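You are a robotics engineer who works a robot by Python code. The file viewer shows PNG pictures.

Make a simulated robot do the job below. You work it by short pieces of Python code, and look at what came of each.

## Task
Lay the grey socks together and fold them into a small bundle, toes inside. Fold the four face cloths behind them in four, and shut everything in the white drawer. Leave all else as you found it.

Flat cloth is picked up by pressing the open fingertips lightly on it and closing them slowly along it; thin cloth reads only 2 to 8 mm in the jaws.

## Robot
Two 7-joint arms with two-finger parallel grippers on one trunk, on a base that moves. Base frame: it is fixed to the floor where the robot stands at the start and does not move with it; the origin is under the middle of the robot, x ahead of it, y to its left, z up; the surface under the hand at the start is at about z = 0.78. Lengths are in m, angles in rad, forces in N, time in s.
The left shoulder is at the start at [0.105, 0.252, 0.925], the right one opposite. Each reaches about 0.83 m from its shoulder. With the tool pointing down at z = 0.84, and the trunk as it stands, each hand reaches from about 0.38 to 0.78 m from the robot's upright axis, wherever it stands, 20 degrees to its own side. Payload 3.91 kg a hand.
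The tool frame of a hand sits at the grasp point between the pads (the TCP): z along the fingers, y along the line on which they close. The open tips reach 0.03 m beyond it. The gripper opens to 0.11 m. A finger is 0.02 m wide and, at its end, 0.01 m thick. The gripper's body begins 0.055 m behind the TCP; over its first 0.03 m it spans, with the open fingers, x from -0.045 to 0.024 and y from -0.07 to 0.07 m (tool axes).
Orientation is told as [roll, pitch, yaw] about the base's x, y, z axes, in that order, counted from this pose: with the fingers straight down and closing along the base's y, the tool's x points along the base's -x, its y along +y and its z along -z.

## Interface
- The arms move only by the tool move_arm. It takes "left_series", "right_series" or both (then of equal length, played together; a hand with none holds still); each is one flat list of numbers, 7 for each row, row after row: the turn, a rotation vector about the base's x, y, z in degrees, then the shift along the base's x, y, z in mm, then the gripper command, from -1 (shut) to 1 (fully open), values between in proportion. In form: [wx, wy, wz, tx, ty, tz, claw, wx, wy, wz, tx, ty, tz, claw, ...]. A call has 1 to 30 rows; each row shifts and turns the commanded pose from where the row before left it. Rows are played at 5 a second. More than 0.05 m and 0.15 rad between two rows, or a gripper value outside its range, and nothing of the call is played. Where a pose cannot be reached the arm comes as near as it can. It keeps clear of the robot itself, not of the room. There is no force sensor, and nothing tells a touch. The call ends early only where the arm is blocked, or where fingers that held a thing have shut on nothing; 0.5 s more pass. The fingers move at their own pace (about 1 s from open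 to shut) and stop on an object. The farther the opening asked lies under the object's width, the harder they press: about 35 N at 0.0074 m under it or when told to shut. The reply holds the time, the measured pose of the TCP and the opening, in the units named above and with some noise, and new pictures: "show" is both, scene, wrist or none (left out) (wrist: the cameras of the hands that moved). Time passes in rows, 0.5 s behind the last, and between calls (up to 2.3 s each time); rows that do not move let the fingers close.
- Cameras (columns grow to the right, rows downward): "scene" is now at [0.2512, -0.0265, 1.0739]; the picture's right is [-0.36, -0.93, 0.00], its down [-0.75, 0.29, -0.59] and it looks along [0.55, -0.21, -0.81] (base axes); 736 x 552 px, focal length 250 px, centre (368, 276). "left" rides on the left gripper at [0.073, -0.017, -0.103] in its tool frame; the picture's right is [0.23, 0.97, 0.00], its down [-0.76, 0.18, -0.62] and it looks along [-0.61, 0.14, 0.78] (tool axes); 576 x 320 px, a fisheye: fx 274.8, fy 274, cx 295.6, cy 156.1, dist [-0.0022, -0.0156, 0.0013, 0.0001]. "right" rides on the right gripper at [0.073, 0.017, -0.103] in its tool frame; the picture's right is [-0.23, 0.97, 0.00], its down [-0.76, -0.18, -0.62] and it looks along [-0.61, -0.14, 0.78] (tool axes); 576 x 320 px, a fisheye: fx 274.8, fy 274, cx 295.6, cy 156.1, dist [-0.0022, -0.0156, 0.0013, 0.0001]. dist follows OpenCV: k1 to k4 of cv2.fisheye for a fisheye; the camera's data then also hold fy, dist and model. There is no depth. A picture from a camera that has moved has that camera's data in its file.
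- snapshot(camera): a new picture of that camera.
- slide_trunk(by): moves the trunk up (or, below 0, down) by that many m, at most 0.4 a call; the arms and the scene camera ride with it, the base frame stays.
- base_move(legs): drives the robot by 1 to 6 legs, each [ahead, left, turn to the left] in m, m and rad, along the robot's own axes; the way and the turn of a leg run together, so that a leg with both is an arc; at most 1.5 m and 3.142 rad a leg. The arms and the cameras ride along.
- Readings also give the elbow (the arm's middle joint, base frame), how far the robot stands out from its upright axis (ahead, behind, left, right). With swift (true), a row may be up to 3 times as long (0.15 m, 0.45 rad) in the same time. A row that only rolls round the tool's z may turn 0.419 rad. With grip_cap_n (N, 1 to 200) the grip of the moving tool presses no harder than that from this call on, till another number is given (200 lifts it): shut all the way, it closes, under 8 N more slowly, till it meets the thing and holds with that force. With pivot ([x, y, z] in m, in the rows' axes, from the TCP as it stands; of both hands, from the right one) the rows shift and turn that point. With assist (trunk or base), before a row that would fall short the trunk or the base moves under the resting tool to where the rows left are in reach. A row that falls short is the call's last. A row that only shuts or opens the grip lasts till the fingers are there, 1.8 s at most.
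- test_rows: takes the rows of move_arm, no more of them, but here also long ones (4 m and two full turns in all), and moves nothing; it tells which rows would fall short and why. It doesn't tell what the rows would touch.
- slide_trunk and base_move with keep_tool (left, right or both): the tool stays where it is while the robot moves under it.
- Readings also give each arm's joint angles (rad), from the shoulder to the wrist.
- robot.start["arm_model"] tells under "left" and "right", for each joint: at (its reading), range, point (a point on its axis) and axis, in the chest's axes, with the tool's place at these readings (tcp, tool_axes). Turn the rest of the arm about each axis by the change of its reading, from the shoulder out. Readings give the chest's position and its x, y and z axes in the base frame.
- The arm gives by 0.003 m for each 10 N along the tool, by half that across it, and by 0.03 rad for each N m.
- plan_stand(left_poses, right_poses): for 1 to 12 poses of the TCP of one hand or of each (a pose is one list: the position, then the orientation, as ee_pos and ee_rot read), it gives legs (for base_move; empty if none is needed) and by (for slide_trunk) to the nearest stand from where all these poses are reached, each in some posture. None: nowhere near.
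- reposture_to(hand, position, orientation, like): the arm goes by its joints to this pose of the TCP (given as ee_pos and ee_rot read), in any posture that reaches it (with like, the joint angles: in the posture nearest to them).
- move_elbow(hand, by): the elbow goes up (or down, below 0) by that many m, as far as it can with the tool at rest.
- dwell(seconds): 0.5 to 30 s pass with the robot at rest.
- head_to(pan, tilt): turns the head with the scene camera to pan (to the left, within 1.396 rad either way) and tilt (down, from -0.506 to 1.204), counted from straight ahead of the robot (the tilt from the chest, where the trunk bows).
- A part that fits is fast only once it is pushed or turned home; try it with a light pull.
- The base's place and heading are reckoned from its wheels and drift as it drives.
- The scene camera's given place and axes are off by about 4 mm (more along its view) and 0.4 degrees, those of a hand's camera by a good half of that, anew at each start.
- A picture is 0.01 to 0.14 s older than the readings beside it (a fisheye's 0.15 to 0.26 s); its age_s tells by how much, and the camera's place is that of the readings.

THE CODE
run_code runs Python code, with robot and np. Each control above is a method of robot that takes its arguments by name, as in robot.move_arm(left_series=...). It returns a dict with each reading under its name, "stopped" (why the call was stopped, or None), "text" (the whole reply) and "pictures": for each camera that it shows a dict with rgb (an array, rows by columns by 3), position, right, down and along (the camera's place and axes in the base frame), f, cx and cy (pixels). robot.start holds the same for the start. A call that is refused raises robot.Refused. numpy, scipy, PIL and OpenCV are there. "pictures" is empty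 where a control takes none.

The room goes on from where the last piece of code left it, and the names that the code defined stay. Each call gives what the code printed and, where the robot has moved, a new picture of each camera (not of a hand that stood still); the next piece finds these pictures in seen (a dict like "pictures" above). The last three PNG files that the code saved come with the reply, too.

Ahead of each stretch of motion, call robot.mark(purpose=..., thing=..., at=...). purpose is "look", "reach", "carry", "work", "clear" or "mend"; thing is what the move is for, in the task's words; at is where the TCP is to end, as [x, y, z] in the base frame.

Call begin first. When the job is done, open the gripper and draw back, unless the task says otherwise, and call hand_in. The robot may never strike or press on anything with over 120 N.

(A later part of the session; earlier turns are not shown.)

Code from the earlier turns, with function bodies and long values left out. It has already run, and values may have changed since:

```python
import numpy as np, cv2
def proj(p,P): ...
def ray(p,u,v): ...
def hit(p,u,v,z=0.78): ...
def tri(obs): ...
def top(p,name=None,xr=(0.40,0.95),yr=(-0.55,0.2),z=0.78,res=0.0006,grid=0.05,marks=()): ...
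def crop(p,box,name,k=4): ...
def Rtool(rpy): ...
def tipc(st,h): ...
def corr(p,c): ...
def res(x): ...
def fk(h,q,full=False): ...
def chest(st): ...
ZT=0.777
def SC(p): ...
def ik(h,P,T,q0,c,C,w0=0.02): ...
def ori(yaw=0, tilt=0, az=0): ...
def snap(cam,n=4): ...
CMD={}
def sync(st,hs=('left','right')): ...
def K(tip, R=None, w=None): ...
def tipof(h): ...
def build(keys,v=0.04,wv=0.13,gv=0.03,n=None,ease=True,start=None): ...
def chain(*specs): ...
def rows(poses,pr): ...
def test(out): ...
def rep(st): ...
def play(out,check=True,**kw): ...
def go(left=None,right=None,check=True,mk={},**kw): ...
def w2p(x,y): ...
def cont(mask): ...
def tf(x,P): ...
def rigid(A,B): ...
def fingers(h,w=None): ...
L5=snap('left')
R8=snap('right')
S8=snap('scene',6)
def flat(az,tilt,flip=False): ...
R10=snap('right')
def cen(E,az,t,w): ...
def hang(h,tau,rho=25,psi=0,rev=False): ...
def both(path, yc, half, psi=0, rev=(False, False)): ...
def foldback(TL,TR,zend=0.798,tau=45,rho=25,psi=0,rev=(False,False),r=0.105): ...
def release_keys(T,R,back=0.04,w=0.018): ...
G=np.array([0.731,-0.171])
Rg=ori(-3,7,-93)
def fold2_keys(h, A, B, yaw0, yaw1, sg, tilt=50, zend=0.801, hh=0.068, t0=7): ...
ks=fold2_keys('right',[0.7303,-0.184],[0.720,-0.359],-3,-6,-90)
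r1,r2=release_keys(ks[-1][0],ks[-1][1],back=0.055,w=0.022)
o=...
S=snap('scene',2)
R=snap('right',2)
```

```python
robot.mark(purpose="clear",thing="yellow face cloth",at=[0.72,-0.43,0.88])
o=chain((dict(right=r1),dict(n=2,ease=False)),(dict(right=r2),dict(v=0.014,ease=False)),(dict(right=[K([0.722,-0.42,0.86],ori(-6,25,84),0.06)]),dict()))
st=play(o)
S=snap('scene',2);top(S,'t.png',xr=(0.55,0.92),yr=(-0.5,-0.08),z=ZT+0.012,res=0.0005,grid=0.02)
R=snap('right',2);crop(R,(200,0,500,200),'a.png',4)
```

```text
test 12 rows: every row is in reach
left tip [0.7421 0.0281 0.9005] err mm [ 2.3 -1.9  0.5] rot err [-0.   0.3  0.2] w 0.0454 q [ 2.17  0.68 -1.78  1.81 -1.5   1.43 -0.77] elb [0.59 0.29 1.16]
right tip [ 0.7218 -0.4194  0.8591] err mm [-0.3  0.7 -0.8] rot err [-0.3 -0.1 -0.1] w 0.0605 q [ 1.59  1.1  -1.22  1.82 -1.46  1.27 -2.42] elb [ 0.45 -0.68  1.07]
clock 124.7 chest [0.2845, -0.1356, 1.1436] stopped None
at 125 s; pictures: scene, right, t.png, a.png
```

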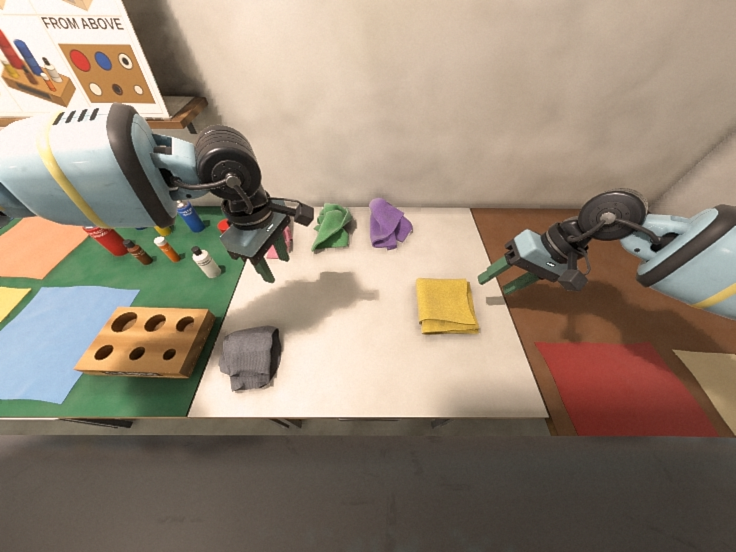

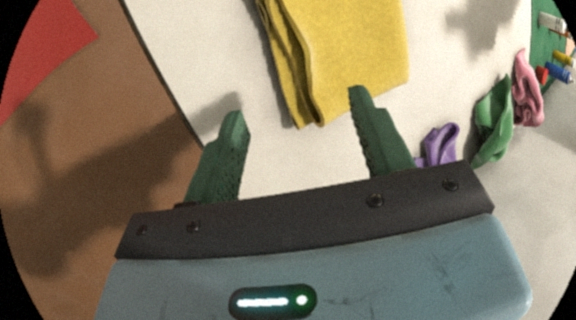

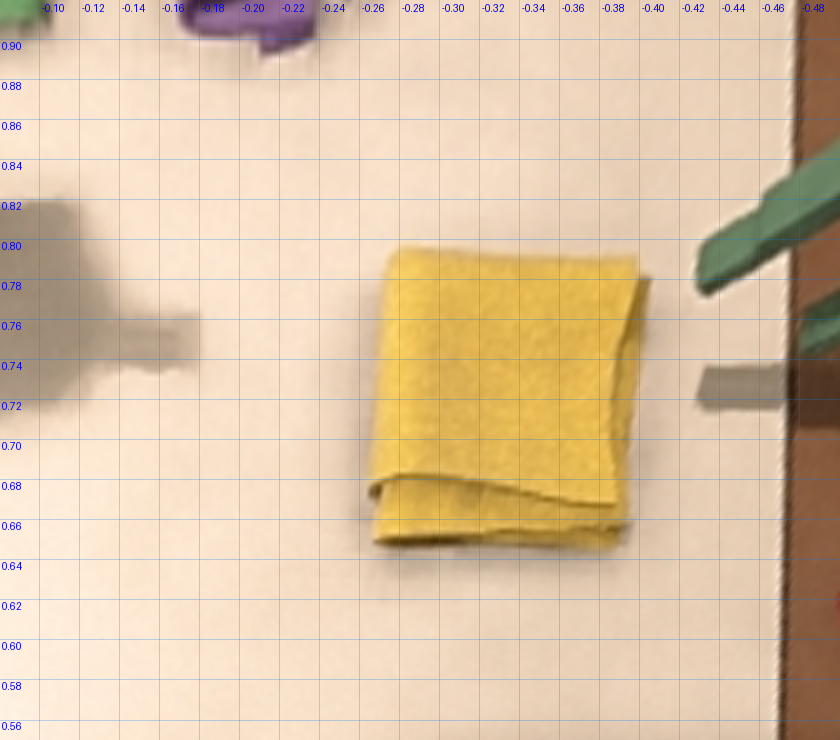

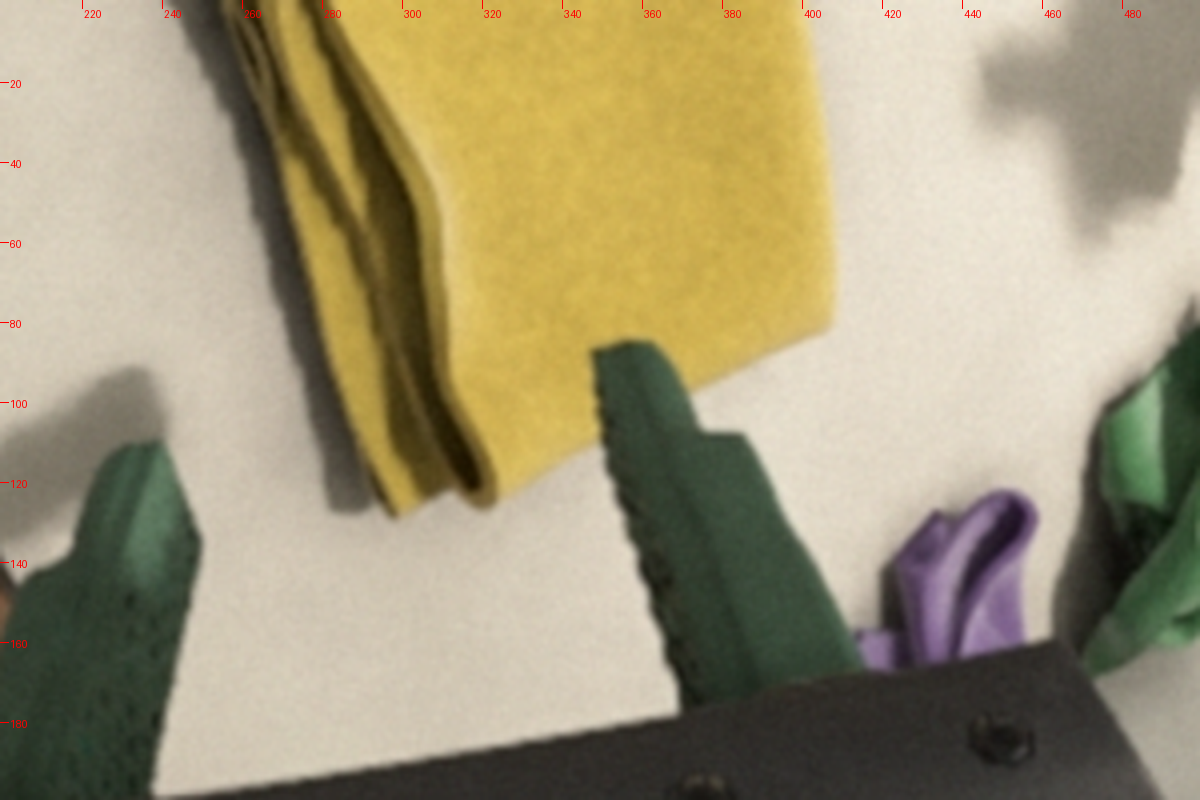

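```python
robot.mark(purpose="reach",thing="folded yellow face cloth",at=[0.81,-0.338,0.812])
st=go(right=[K([0.795,-0.35,0.845],ori(-5,5,84),0.075),K([0.811,-0.338,0.815],ori(-4),0.075),K([0.811,-0.338,0.7815])],v=[0.04,0.03,0.015])
robot.mark(purpose="carry",thing="folded yellow face cloth, out of the folding space",at=[0.663,-0.395,0.812])
st=go(right=[K([0.78,-0.343,0.7815]),K([0.663,-0.397,0.7815],ori(-2))],v=0.022)
S=snap('scene',2);top(S,'t.png',xr=(0.46,0.84),yr=(-0.55,-0.13),z=ZT+0.012,res=0.0005,grid=0.02)
```

```text
test 8 rows: every row is in reach
left tip [0.7421 0.0283 0.9006] err mm [ 2.3 -1.7  0.6] rot err [-0.   0.3  0.2] w 0.0454 q [ 2.17  0.68 -1.78  1.81 -1.5   1.43 -0.77] elb [0.59 0.29 1.16]
right tip [ 0.8111 -0.3377  0.7809] err mm [ 0.   0.2 -0.6] rot err [ 0.1 -0.1 -0.1] w 0.0755 q [ 1.71  0.53 -1.44  1.36 -1.84  1.47 -2.26] elb [ 0.58 -0.54  1.04]
clock 126.7 chest [0.2845, -0.1356, 1.1436] stopped None
test 9 rows: every row is in reach
left tip [0.7422 0.0284 0.9005] err mm [ 2.4 -1.6  0.5] rot err [-0.   0.3  0.2] w 0.0454 q [ 2.17  0.68 -1.77  1.81 -1.5   1.43 -0.77] elb [0.59 0.29 1.16]
right tip [ 0.6631 -0.3964  0.7808] err mm [ 0.   0.5 -0.7] rot err [ 0.2 -0.1 -0.2] w 0.0755 q [ 1.63  0.95 -1.49  2.02 -1.9   1.44 -2.05] elb [ 0.49 -0.65  1.05]
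clock 128.9 chest [0.2848, -0.1355, 1.143] stopped None
at 129 s; pictures: scene, right, t.png
```

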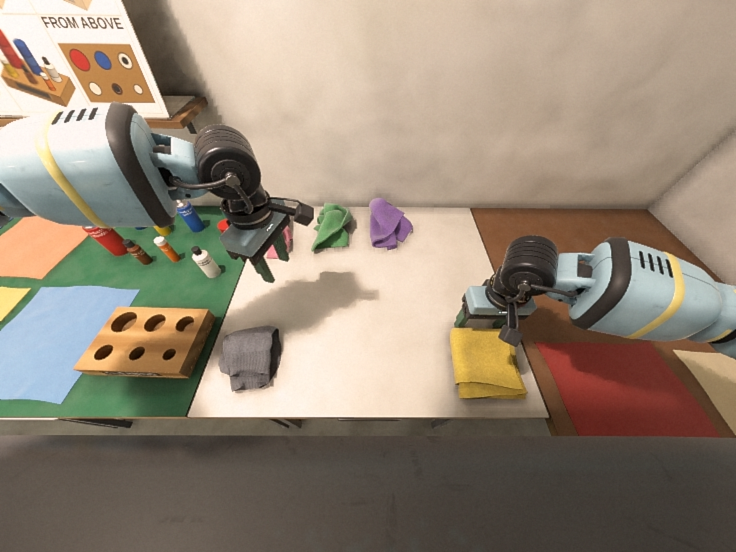

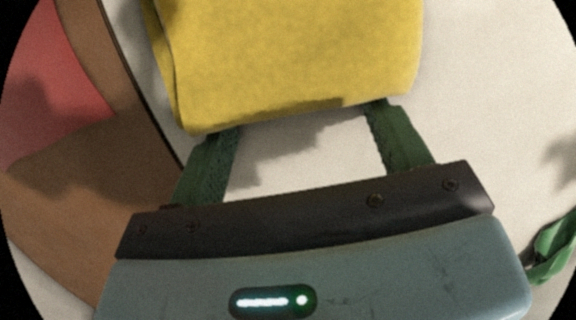

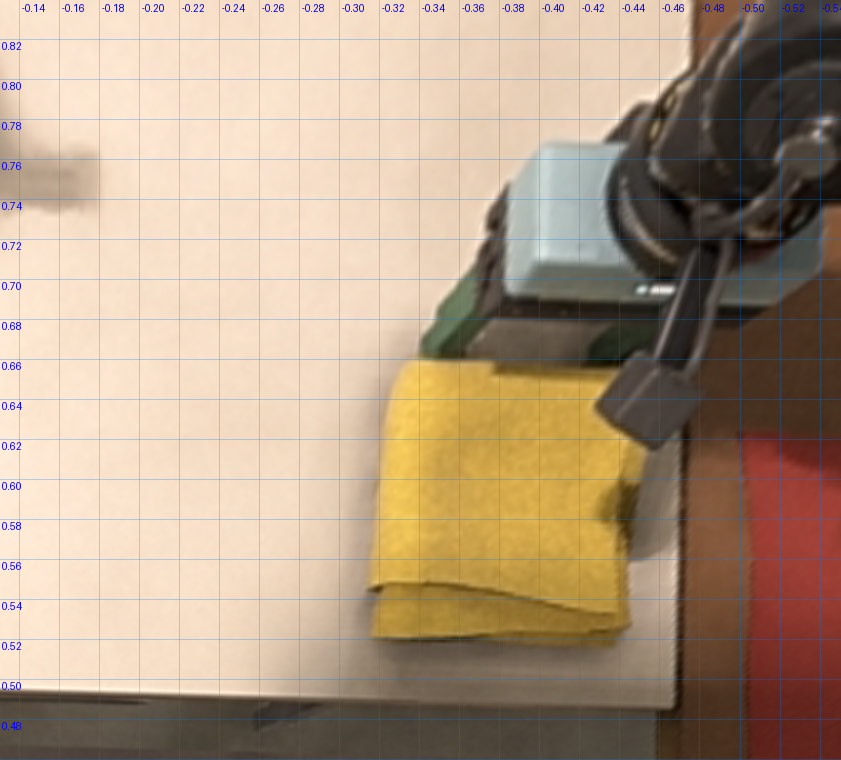

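```python
robot.mark(purpose="reach",thing="purple face cloth",at=[0.91,-0.235,0.81])
st=go(right=[K([0.69,-0.39,0.80],ori(-3),0.065),K([0.80,-0.32,0.85],ori(0,10,10),0.055),K([0.895,-0.25,0.86],ori(5,20,15),0.055)])
Rp=snap('right',4);crop(Rp,(190,20,420,200),'a.png',6)
crop(R10,(410,60,576,225),'b.png',6)
crop(R8,(430,50,560,200),'c.png',6)
```

```text
test 9 rows: every row is in reach
left tip [0.7421 0.0281 0.9006] err mm [ 2.3 -1.9  0.6] rot err [-0.   0.3  0.2] w 0.0454 q [ 2.17  0.68 -1.77  1.81 -1.5   1.43 -0.77] elb [0.59 0.29 1.16]
right tip [ 0.8949 -0.2499  0.8591] err mm [ 0.   0.2 -0.9] rot err [-0.1  0.2 -0. ] w 0.0554 q [ 1.82  0.37 -1.41  1.31 -2.    1.31 -2.31] elb [ 0.61 -0.49  1.07]
clock 131.3 chest [0.2847, -0.1356, 1.143] stopped None
at 131 s; pictures: scene, right, a.png, b.png, c.png
```

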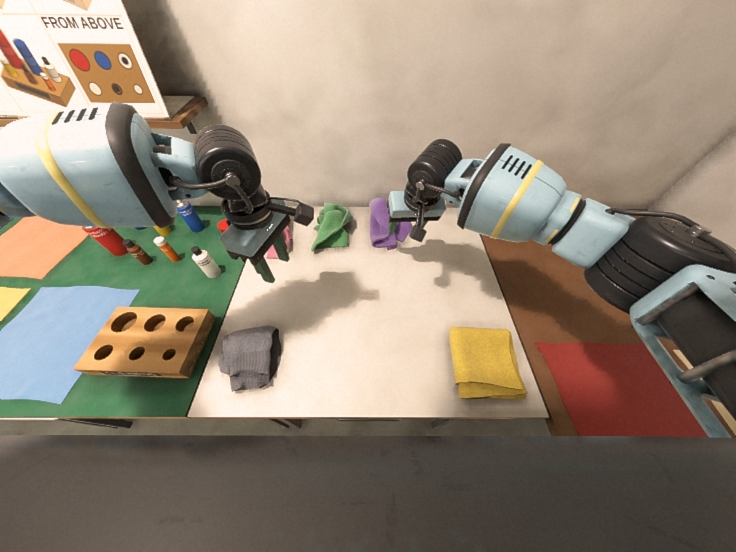

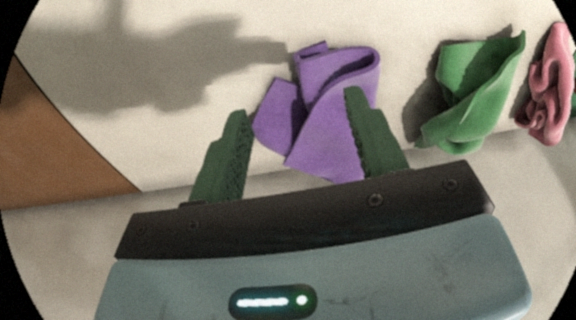

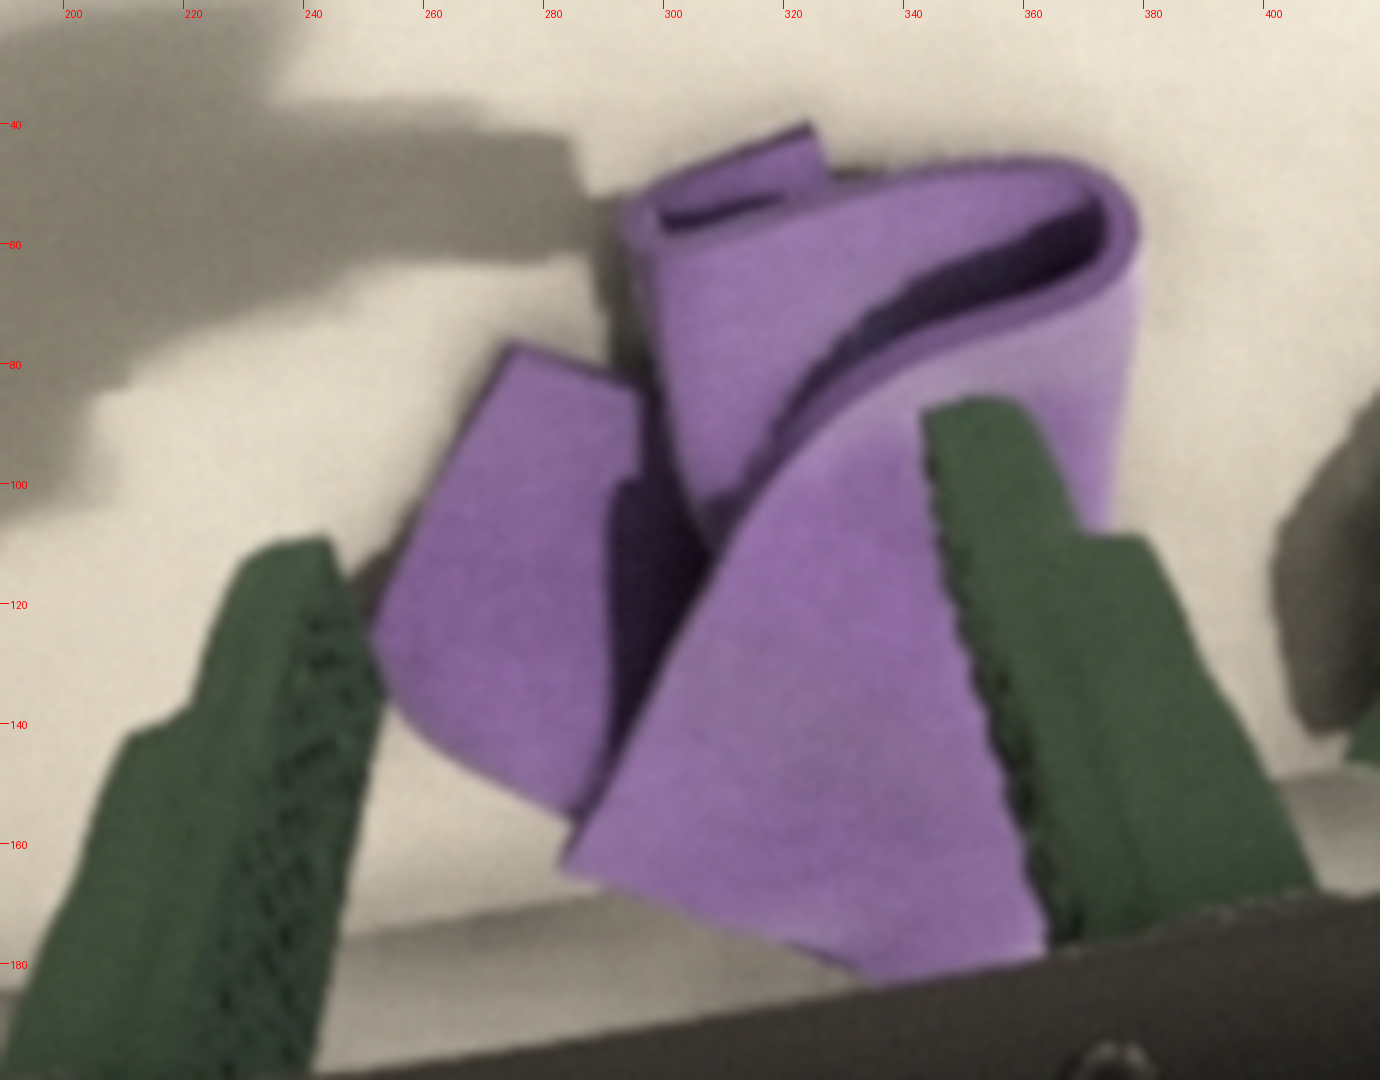

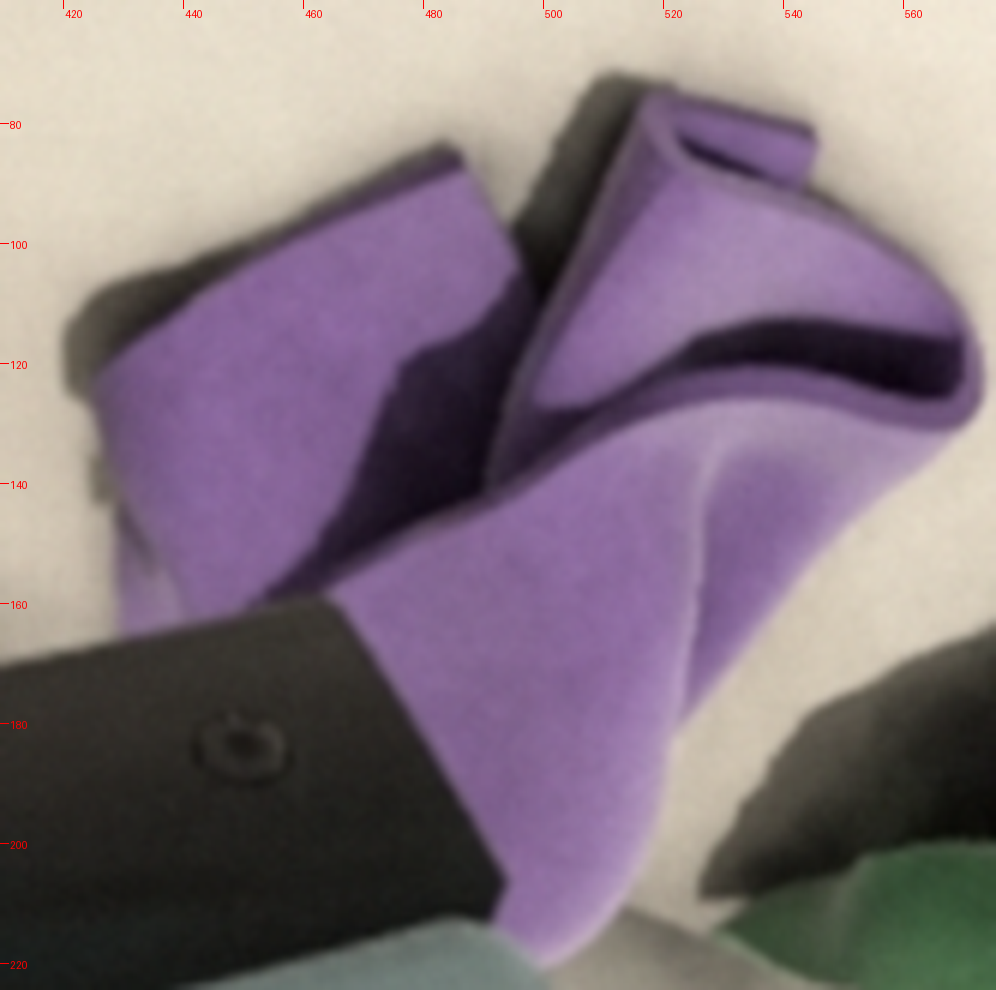

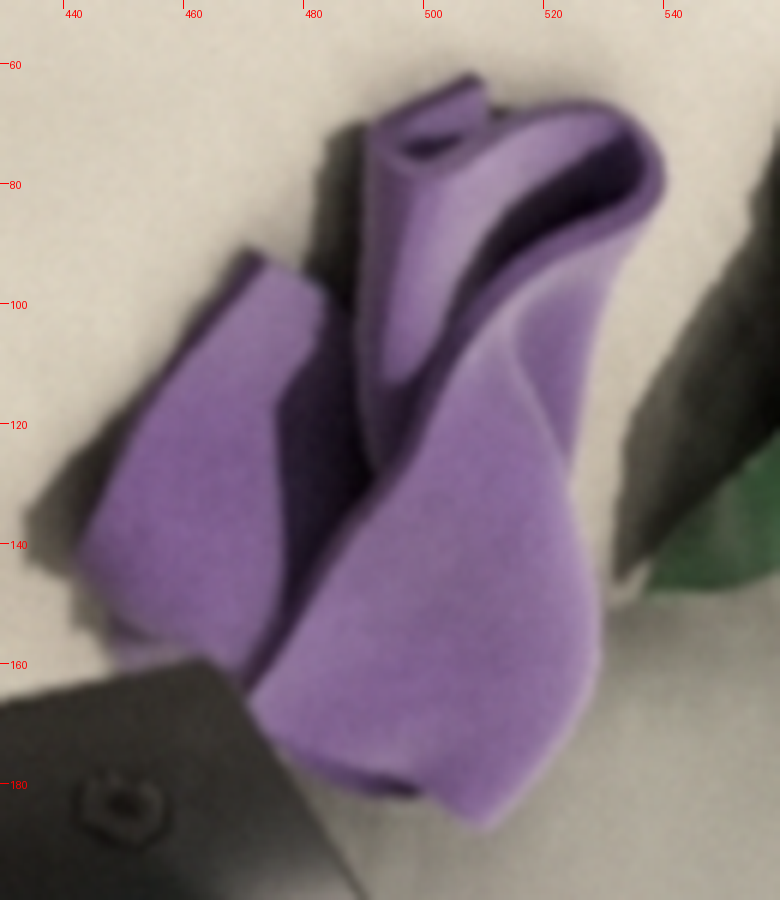

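```python
print('front',tri([(Rp,324.5,39.5),(R10,545,80),(R8,508.5,61.5)]))
print('flat',tri([(Rp,275,77),(R10,486,87),(R8,473,92)]))
print('top',tri([(Rp,282.5,164),(R8,470.5,166),(S8,403,214)]), tri([(Rp,282.5,164),(R8,470.5,166),(L5,12,104)]))
print('flat far',tri([(Rp,251,126),(R10,425,123),(R8,442,141)]))
print('loop',tri([(Rp,295,56),(R10,517,77),(R8,492,72)]))
top(Rp,'a.png',xr=(0.87,1.07),yr=(-0.33,-0.15),z=ZT+0.005,res=0.00022,grid=0.01)
top(R10,'b.png',xr=(0.87,1.07),yr=(-0.33,-0.15),z=ZT+0.005,res=0.00022,grid=0.01)
```

```text
front (array([ 0.90967684, -0.21479019,  0.77047892]), [array([ 0.6, -1.2]), array([ 0.5, -1.6]), array([-0.1,  2.3])])
flat (array([ 0.93845272, -0.26107816,  0.77434418]), [array([ 0.6, -0.8]), array([ 1.3, -2.4]), array([-0.4,  2.9])])
top (array([ 1.01385008, -0.26800341,  0.81262734]), [array([ 2.8, -5.2]), array([0.4, 2.1]), array([ 1.2, -0.8])]) (array([ 1.01850572, -0.26774592,  0.80827472]), [array([ 3.3, -6.4]), array([-1.7,  1.4]), array([-2.6,  2. ])])
flat far (array([ 0.99534899, -0.29701802,  0.78076137]), [array([0.4, 2.5]), array([ 3.1, -3.8]), array([-1.1,  1.8])])
loop (array([ 0.9165204 , -0.24118658,  0.77579755]), [array([ 0.2, -2.6]), array([ 1.6, -1.4]), array([-0.5,  3.8])])
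at 131 s; pictures: a.png, b.png
```

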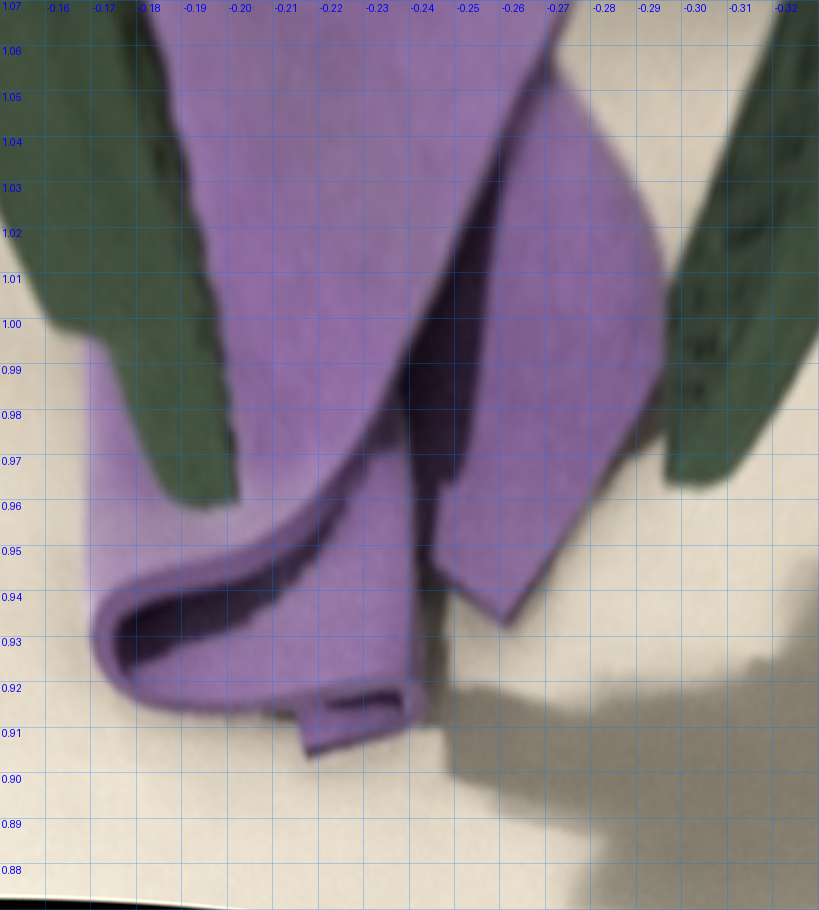

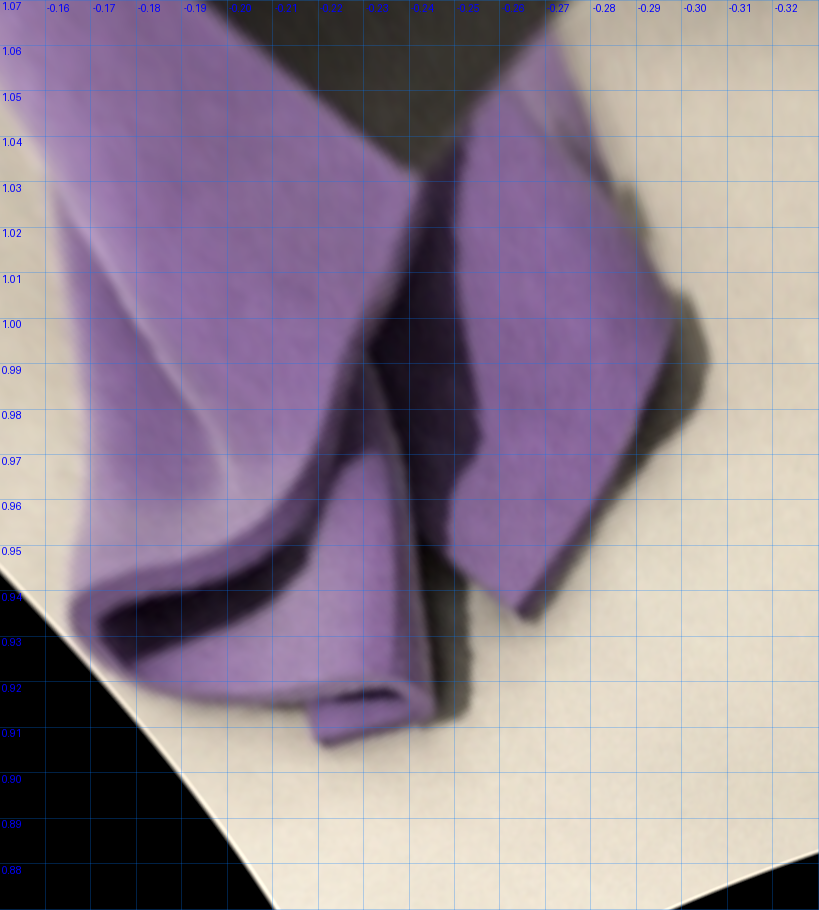

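```python
st=robot.base_move(legs=[[0.07,0.0,0.0]]);print(st['robot x, y, heading'],st['stopped'])
w={h:CMD[h][2] for h in CMD};sync(st)
Rg=ori(-88,5,2)
st=go(right=[K([0.95,-0.265,0.84],ori(-70,8,5),0.044),K([0.9485,-0.2635,0.818],Rg,0.044)])
Rq=snap('right',3);crop(Rq,(170,20,420,200),'a.png',5)
top(Rq,'b.png',xr=(0.89,1.03),yr=(-0.33,-0.19),z=ZT+0.005,res=0.00018,grid=0.01,marks=fingers('right'))
```

```text
[0.3096, -0.1342, -0.032] None
test 14 rows: every row is in reach
left tip [0.811  0.0258 0.9002] err mm [-0.4  0.   0.5] rot err [0. 0. 0.] w 0.0454 q [ 2.17  0.68 -1.77  1.81 -1.5   1.43 -0.77] elb [0.66 0.29 1.16]
right tip [ 0.9483 -0.2639  0.8181] err mm [-0.2 -0.3  0.1] rot err [-0.1  0.1 -0.1] w 0.0435 q [ 1.73  0.22 -1.27  1.02 -2.    1.53 -0.88] elb [ 0.68 -0.45  1.04]
clock 135.8 chest [0.3538, -0.1377, 1.1429] stopped None
at 136 s; pictures: scene, right, left, a.png, b.png
```

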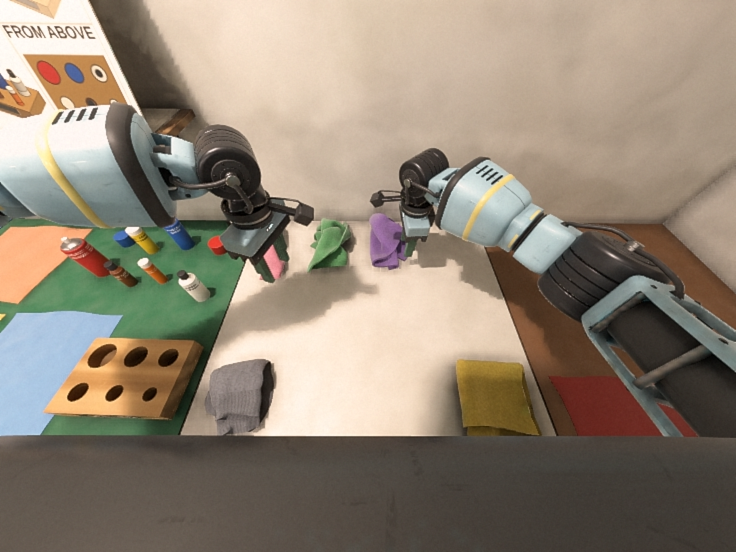

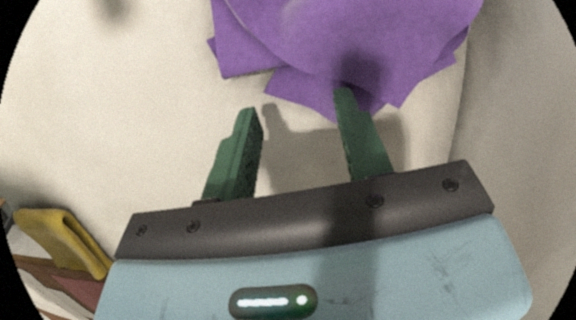

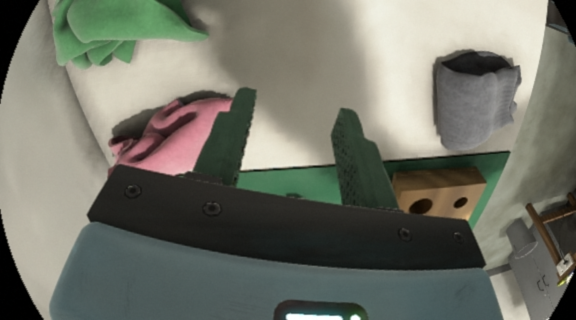

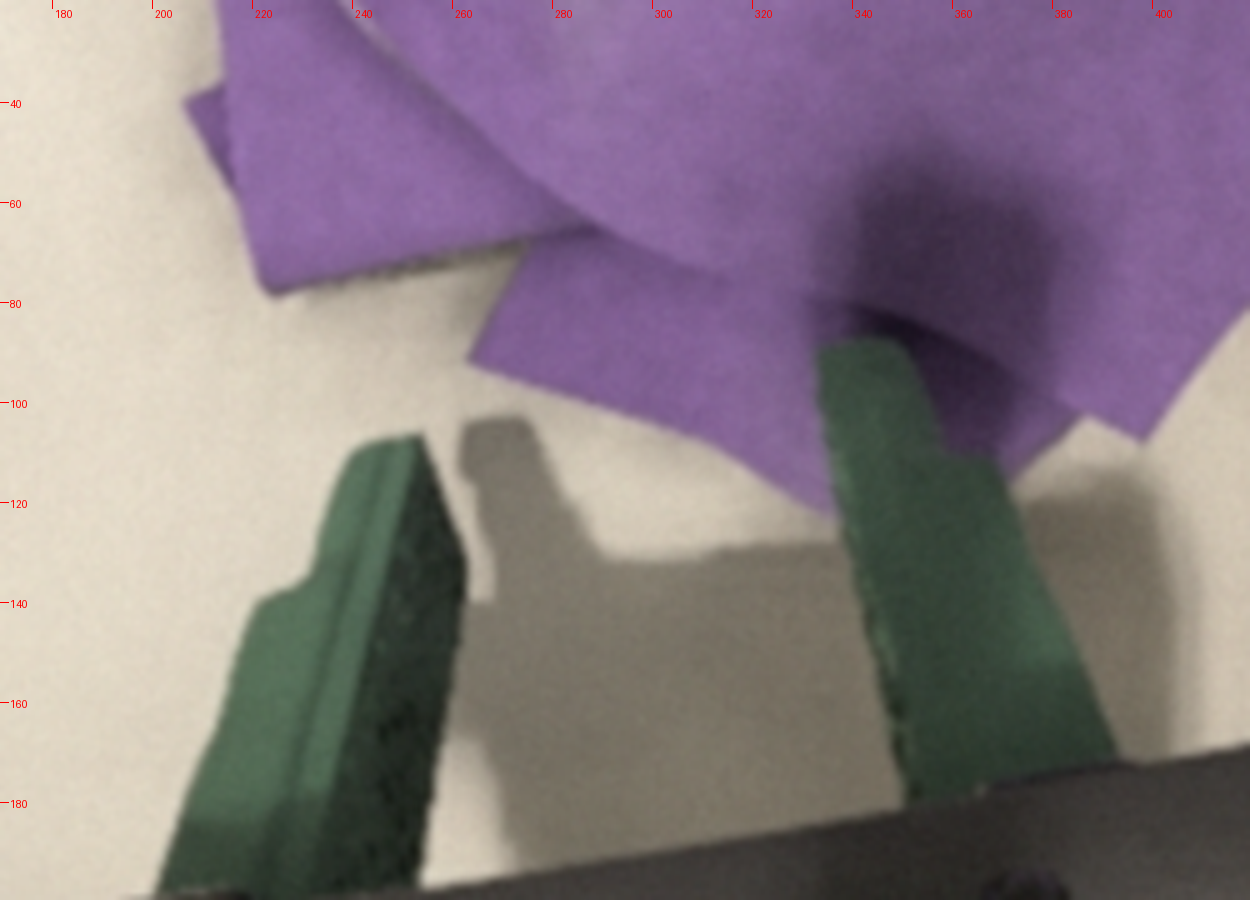

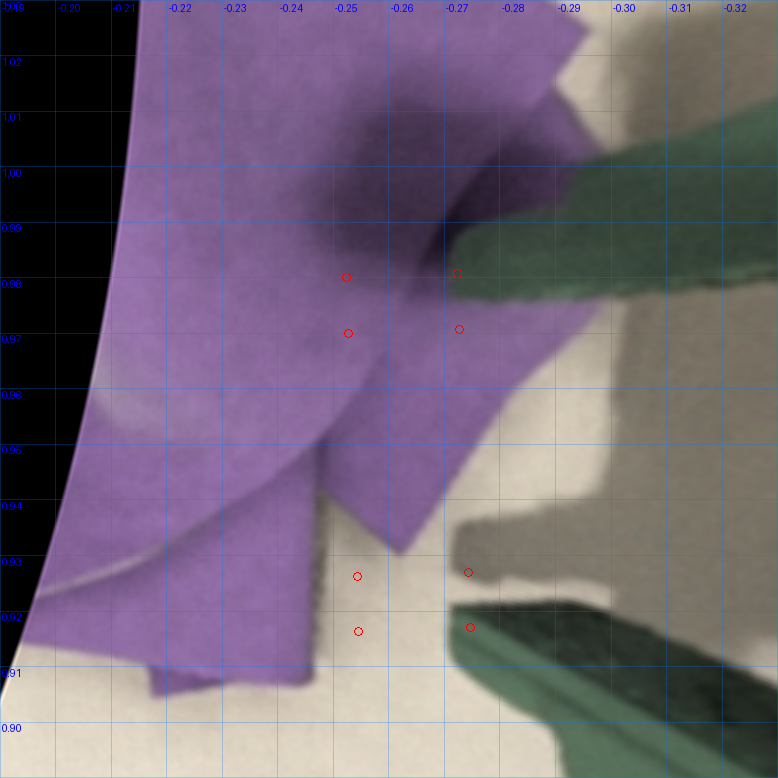

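```python
st=go(right=[K([0.9465,-0.2652,0.779])],v=0.012,check=False)
robot.mark(purpose="work",thing="purple face cloth, corner",at=[0.938,-0.2655,0.81])
st=play(build(dict(right=[K([0.9385,-0.2655,0.7788],None,0.0)]),n=6,ease=False),check=False)
p=snap('right',2);crop(p,(170,20,420,200),'a.png',4)
```

```text
left tip [0.8102 0.0262 0.9007] err mm [-1.3  0.4  1. ] rot err [-0.  -0.1  0. ] w 0.0454 q [ 2.17  0.68 -1.77  1.81 -1.5   1.43 -0.77] elb [0.66 0.29 1.16]
right tip [ 0.9461 -0.2645  0.7841] err mm [-0.4  0.7  5.1] rot err [-0.1  0.   0.1] w 0.0435 q [ 1.68  0.22 -1.29  0.99 -2.02  1.47 -0.9 ] elb [ 0.68 -0.44  1.02]
clock 137.0 chest [0.3525, -0.1375, 1.1429] stopped None
left tip [0.8106 0.026  0.9004] err mm [-0.8  0.2  0.7] rot err [0. 0. 0.] w 0.0454 q [ 2.17  0.68 -1.77  1.81 -1.5   1.43 -0.77] elb [0.66 0.29 1.16]
right tip [ 0.9404 -0.2646  0.7841] err mm [1.5 0.8 5.2] rot err [ 0.1 -0.8  0.2] w 0.0029 q [ 1.67  0.24 -1.3   1.06 -2.03  1.47 -0.87] elb [ 0.67 -0.45  1.02]
clock 138.6 chest [0.3533, -0.1376, 1.1427] stopped None
at 139 s; pictures: scene, right, a.png
```

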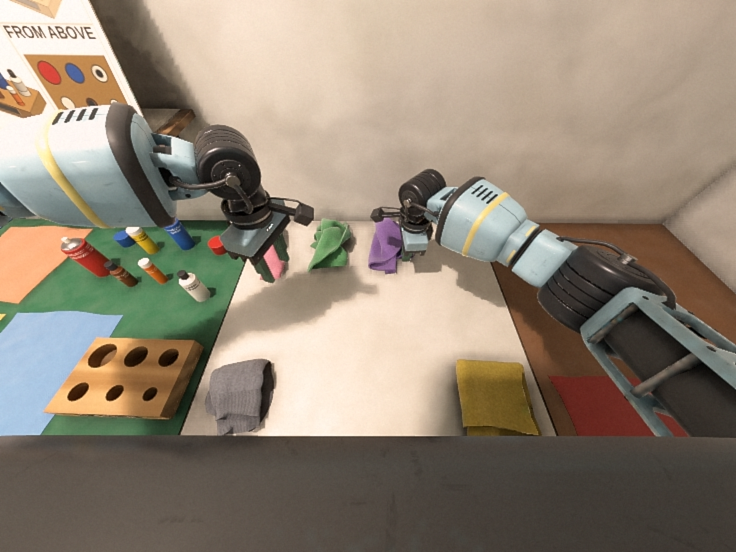

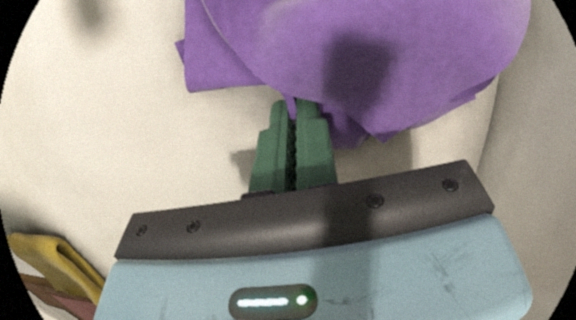

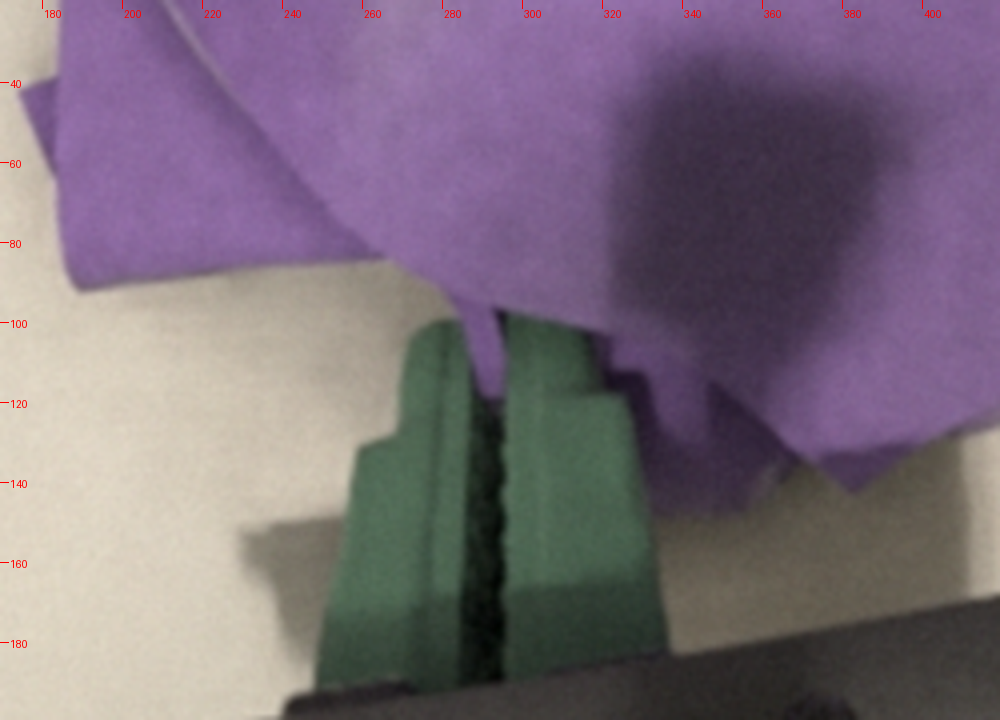

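```python
robot.mark(purpose="carry",thing="purple face cloth: lift to hang it out",at=[0.81,-0.22,1.16])
o=build(dict(right=[K([0.932,-0.268,0.83],ori(-88,12,0)),K([0.90,-0.265,0.95],ori(-92,25,0)),K([0.86,-0.245,1.07],ori(-98,36,0)),K([0.835,-0.22,1.135],ori(-105,42,3))]),v=[0.018,0.028,0.028,0.02])
st=play(o)
S=snap('scene',1);R=snap('right',1);crop(S,(320,110,520,330),'a.png',5);crop(R,(80,0,400,220),'b.png',4)
```

```text
test 17 rows: every row is in reach
left tip [0.8107 0.026  0.9001] err mm [-0.7  0.2  0.4] rot err [0. 0. 0.] w 0.0454 q [ 2.17  0.68 -1.78  1.81 -1.5   1.43 -0.77] elb [0.66 0.29 1.16]
right tip [ 0.8349 -0.2198  1.1355] err mm [-0.1  0.2  0.5] rot err [-0.1  0.1  0.3] w 0.0026 q [ 2.23  0.46 -1.25  2.   -1.98  1.76  0.09] elb [ 0.66 -0.52  1.2 ]
clock 142.4 chest [0.3535, -0.1376, 1.1437] stopped None
at 143 s; pictures: scene, right, a.png, b.png
```

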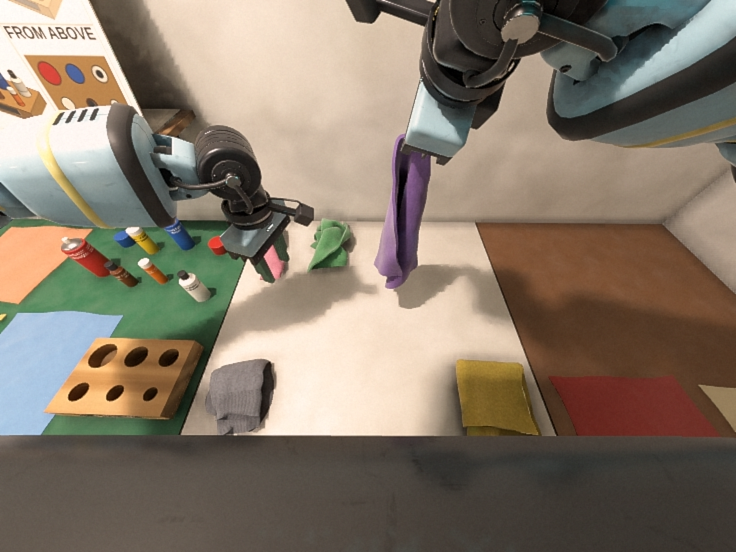

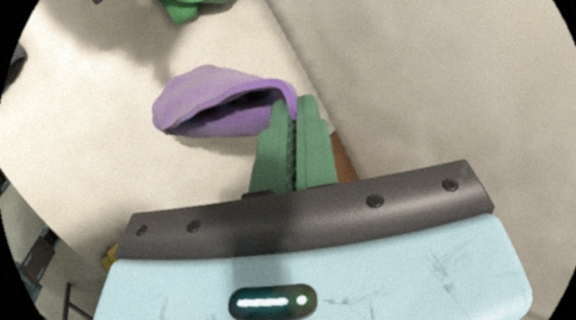

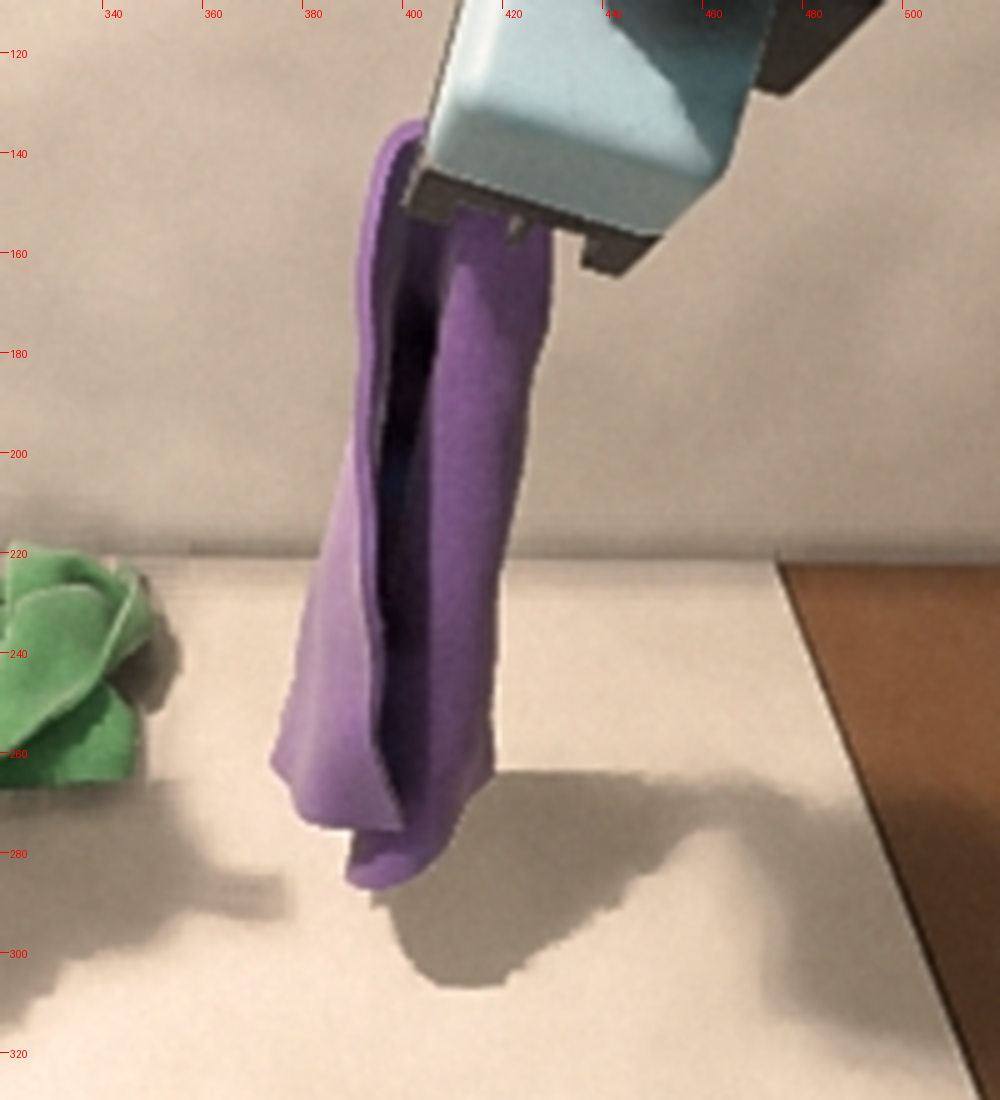

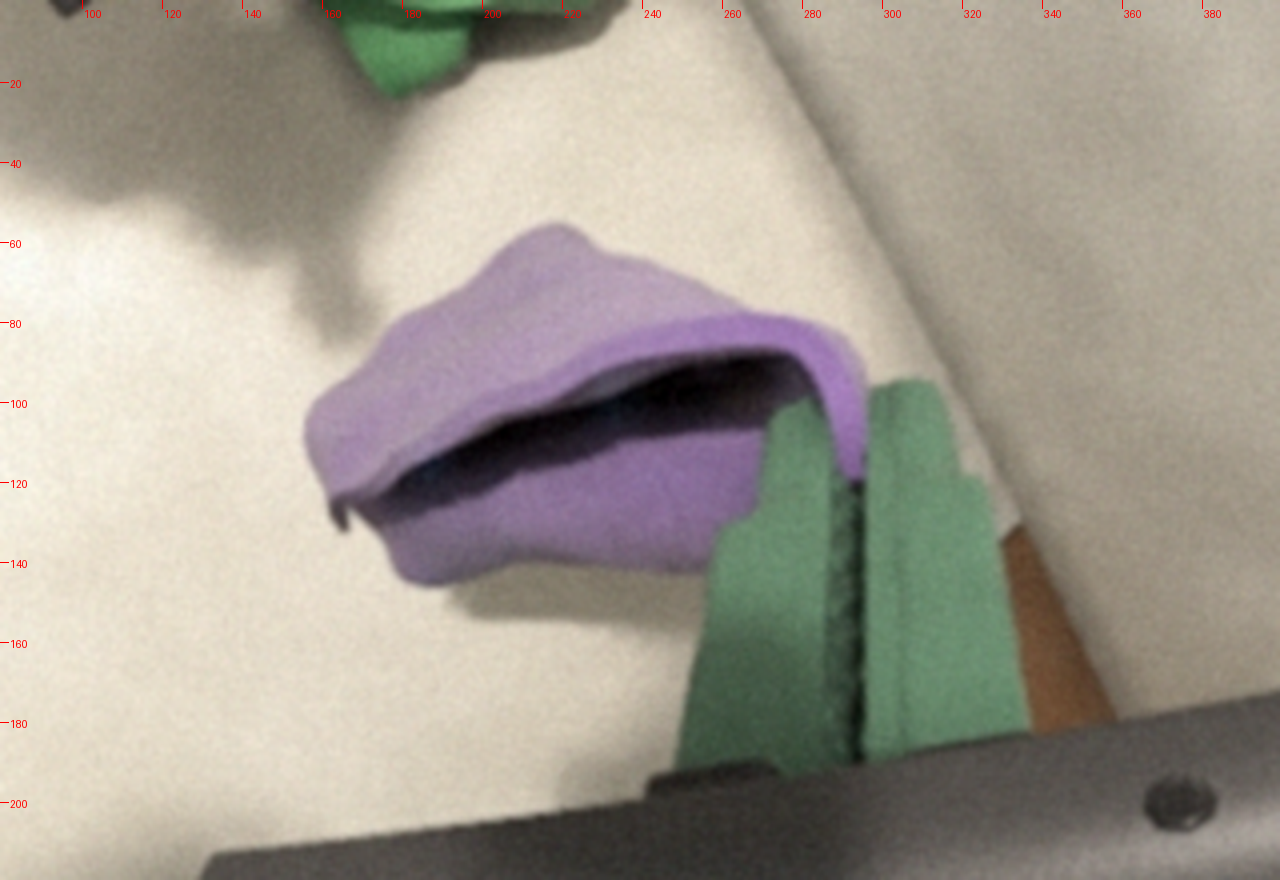

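```python
robot.mark(purpose="work",thing="purple face cloth: trail it onto the table to get its second corner",at=[0.85,-0.385,0.885])
kr=[K([0.81,-0.165,1.135],ori(-115,40,5)),K([0.80,-0.15,1.11],ori(-122,36,5)),K([0.812,-0.205,1.04],ori(-128,26,0)),K([0.832,-0.30,0.94],ori(-135,14,0)),K([0.85,-0.385,0.855],ori(-140,0,0))]
kl=[K([0.79,0.055,0.905],ori(76)),K([0.77,0.065,0.905],ori(82)),K([0.755,0.06,0.905],ori(86)),K([0.74,0.03,0.90],ori(90)),K([0.73,-0.02,0.89],ori(92))]
st=go(left=kl,right=kr,v=0.026)
S=snap('scene',2);crop(S,(280,220,520,420),'a.png',5);top(S,'t.png',xr=(0.55,1.0),yr=(-0.5,0.1),z=ZT+0.006,res=0.0006)
```

```text
test 18 rows: every row is in reach
left tip [ 0.7298 -0.0197  0.8909] err mm [-0.2  0.2  0.9] rot err [0.3 0.  0. ] w 0.0454 q [ 2.16  0.63 -1.78  2.08 -1.55  1.4  -0.07] elb [0.67 0.28 1.16]
right tip [ 0.85   -0.3852  0.8555] err mm [ 0.  -0.3  0.5] rot err [0.2 0.  0.2] w 0.0026 q [ 1.86  0.72 -1.48  1.6  -1.71  1.54  0.14] elb [ 0.62 -0.6   1.09]
clock 148.3 chest [0.3535, -0.1376, 1.1438] stopped None
at 148 s; pictures: scene, right, left, a.png, t.png
```

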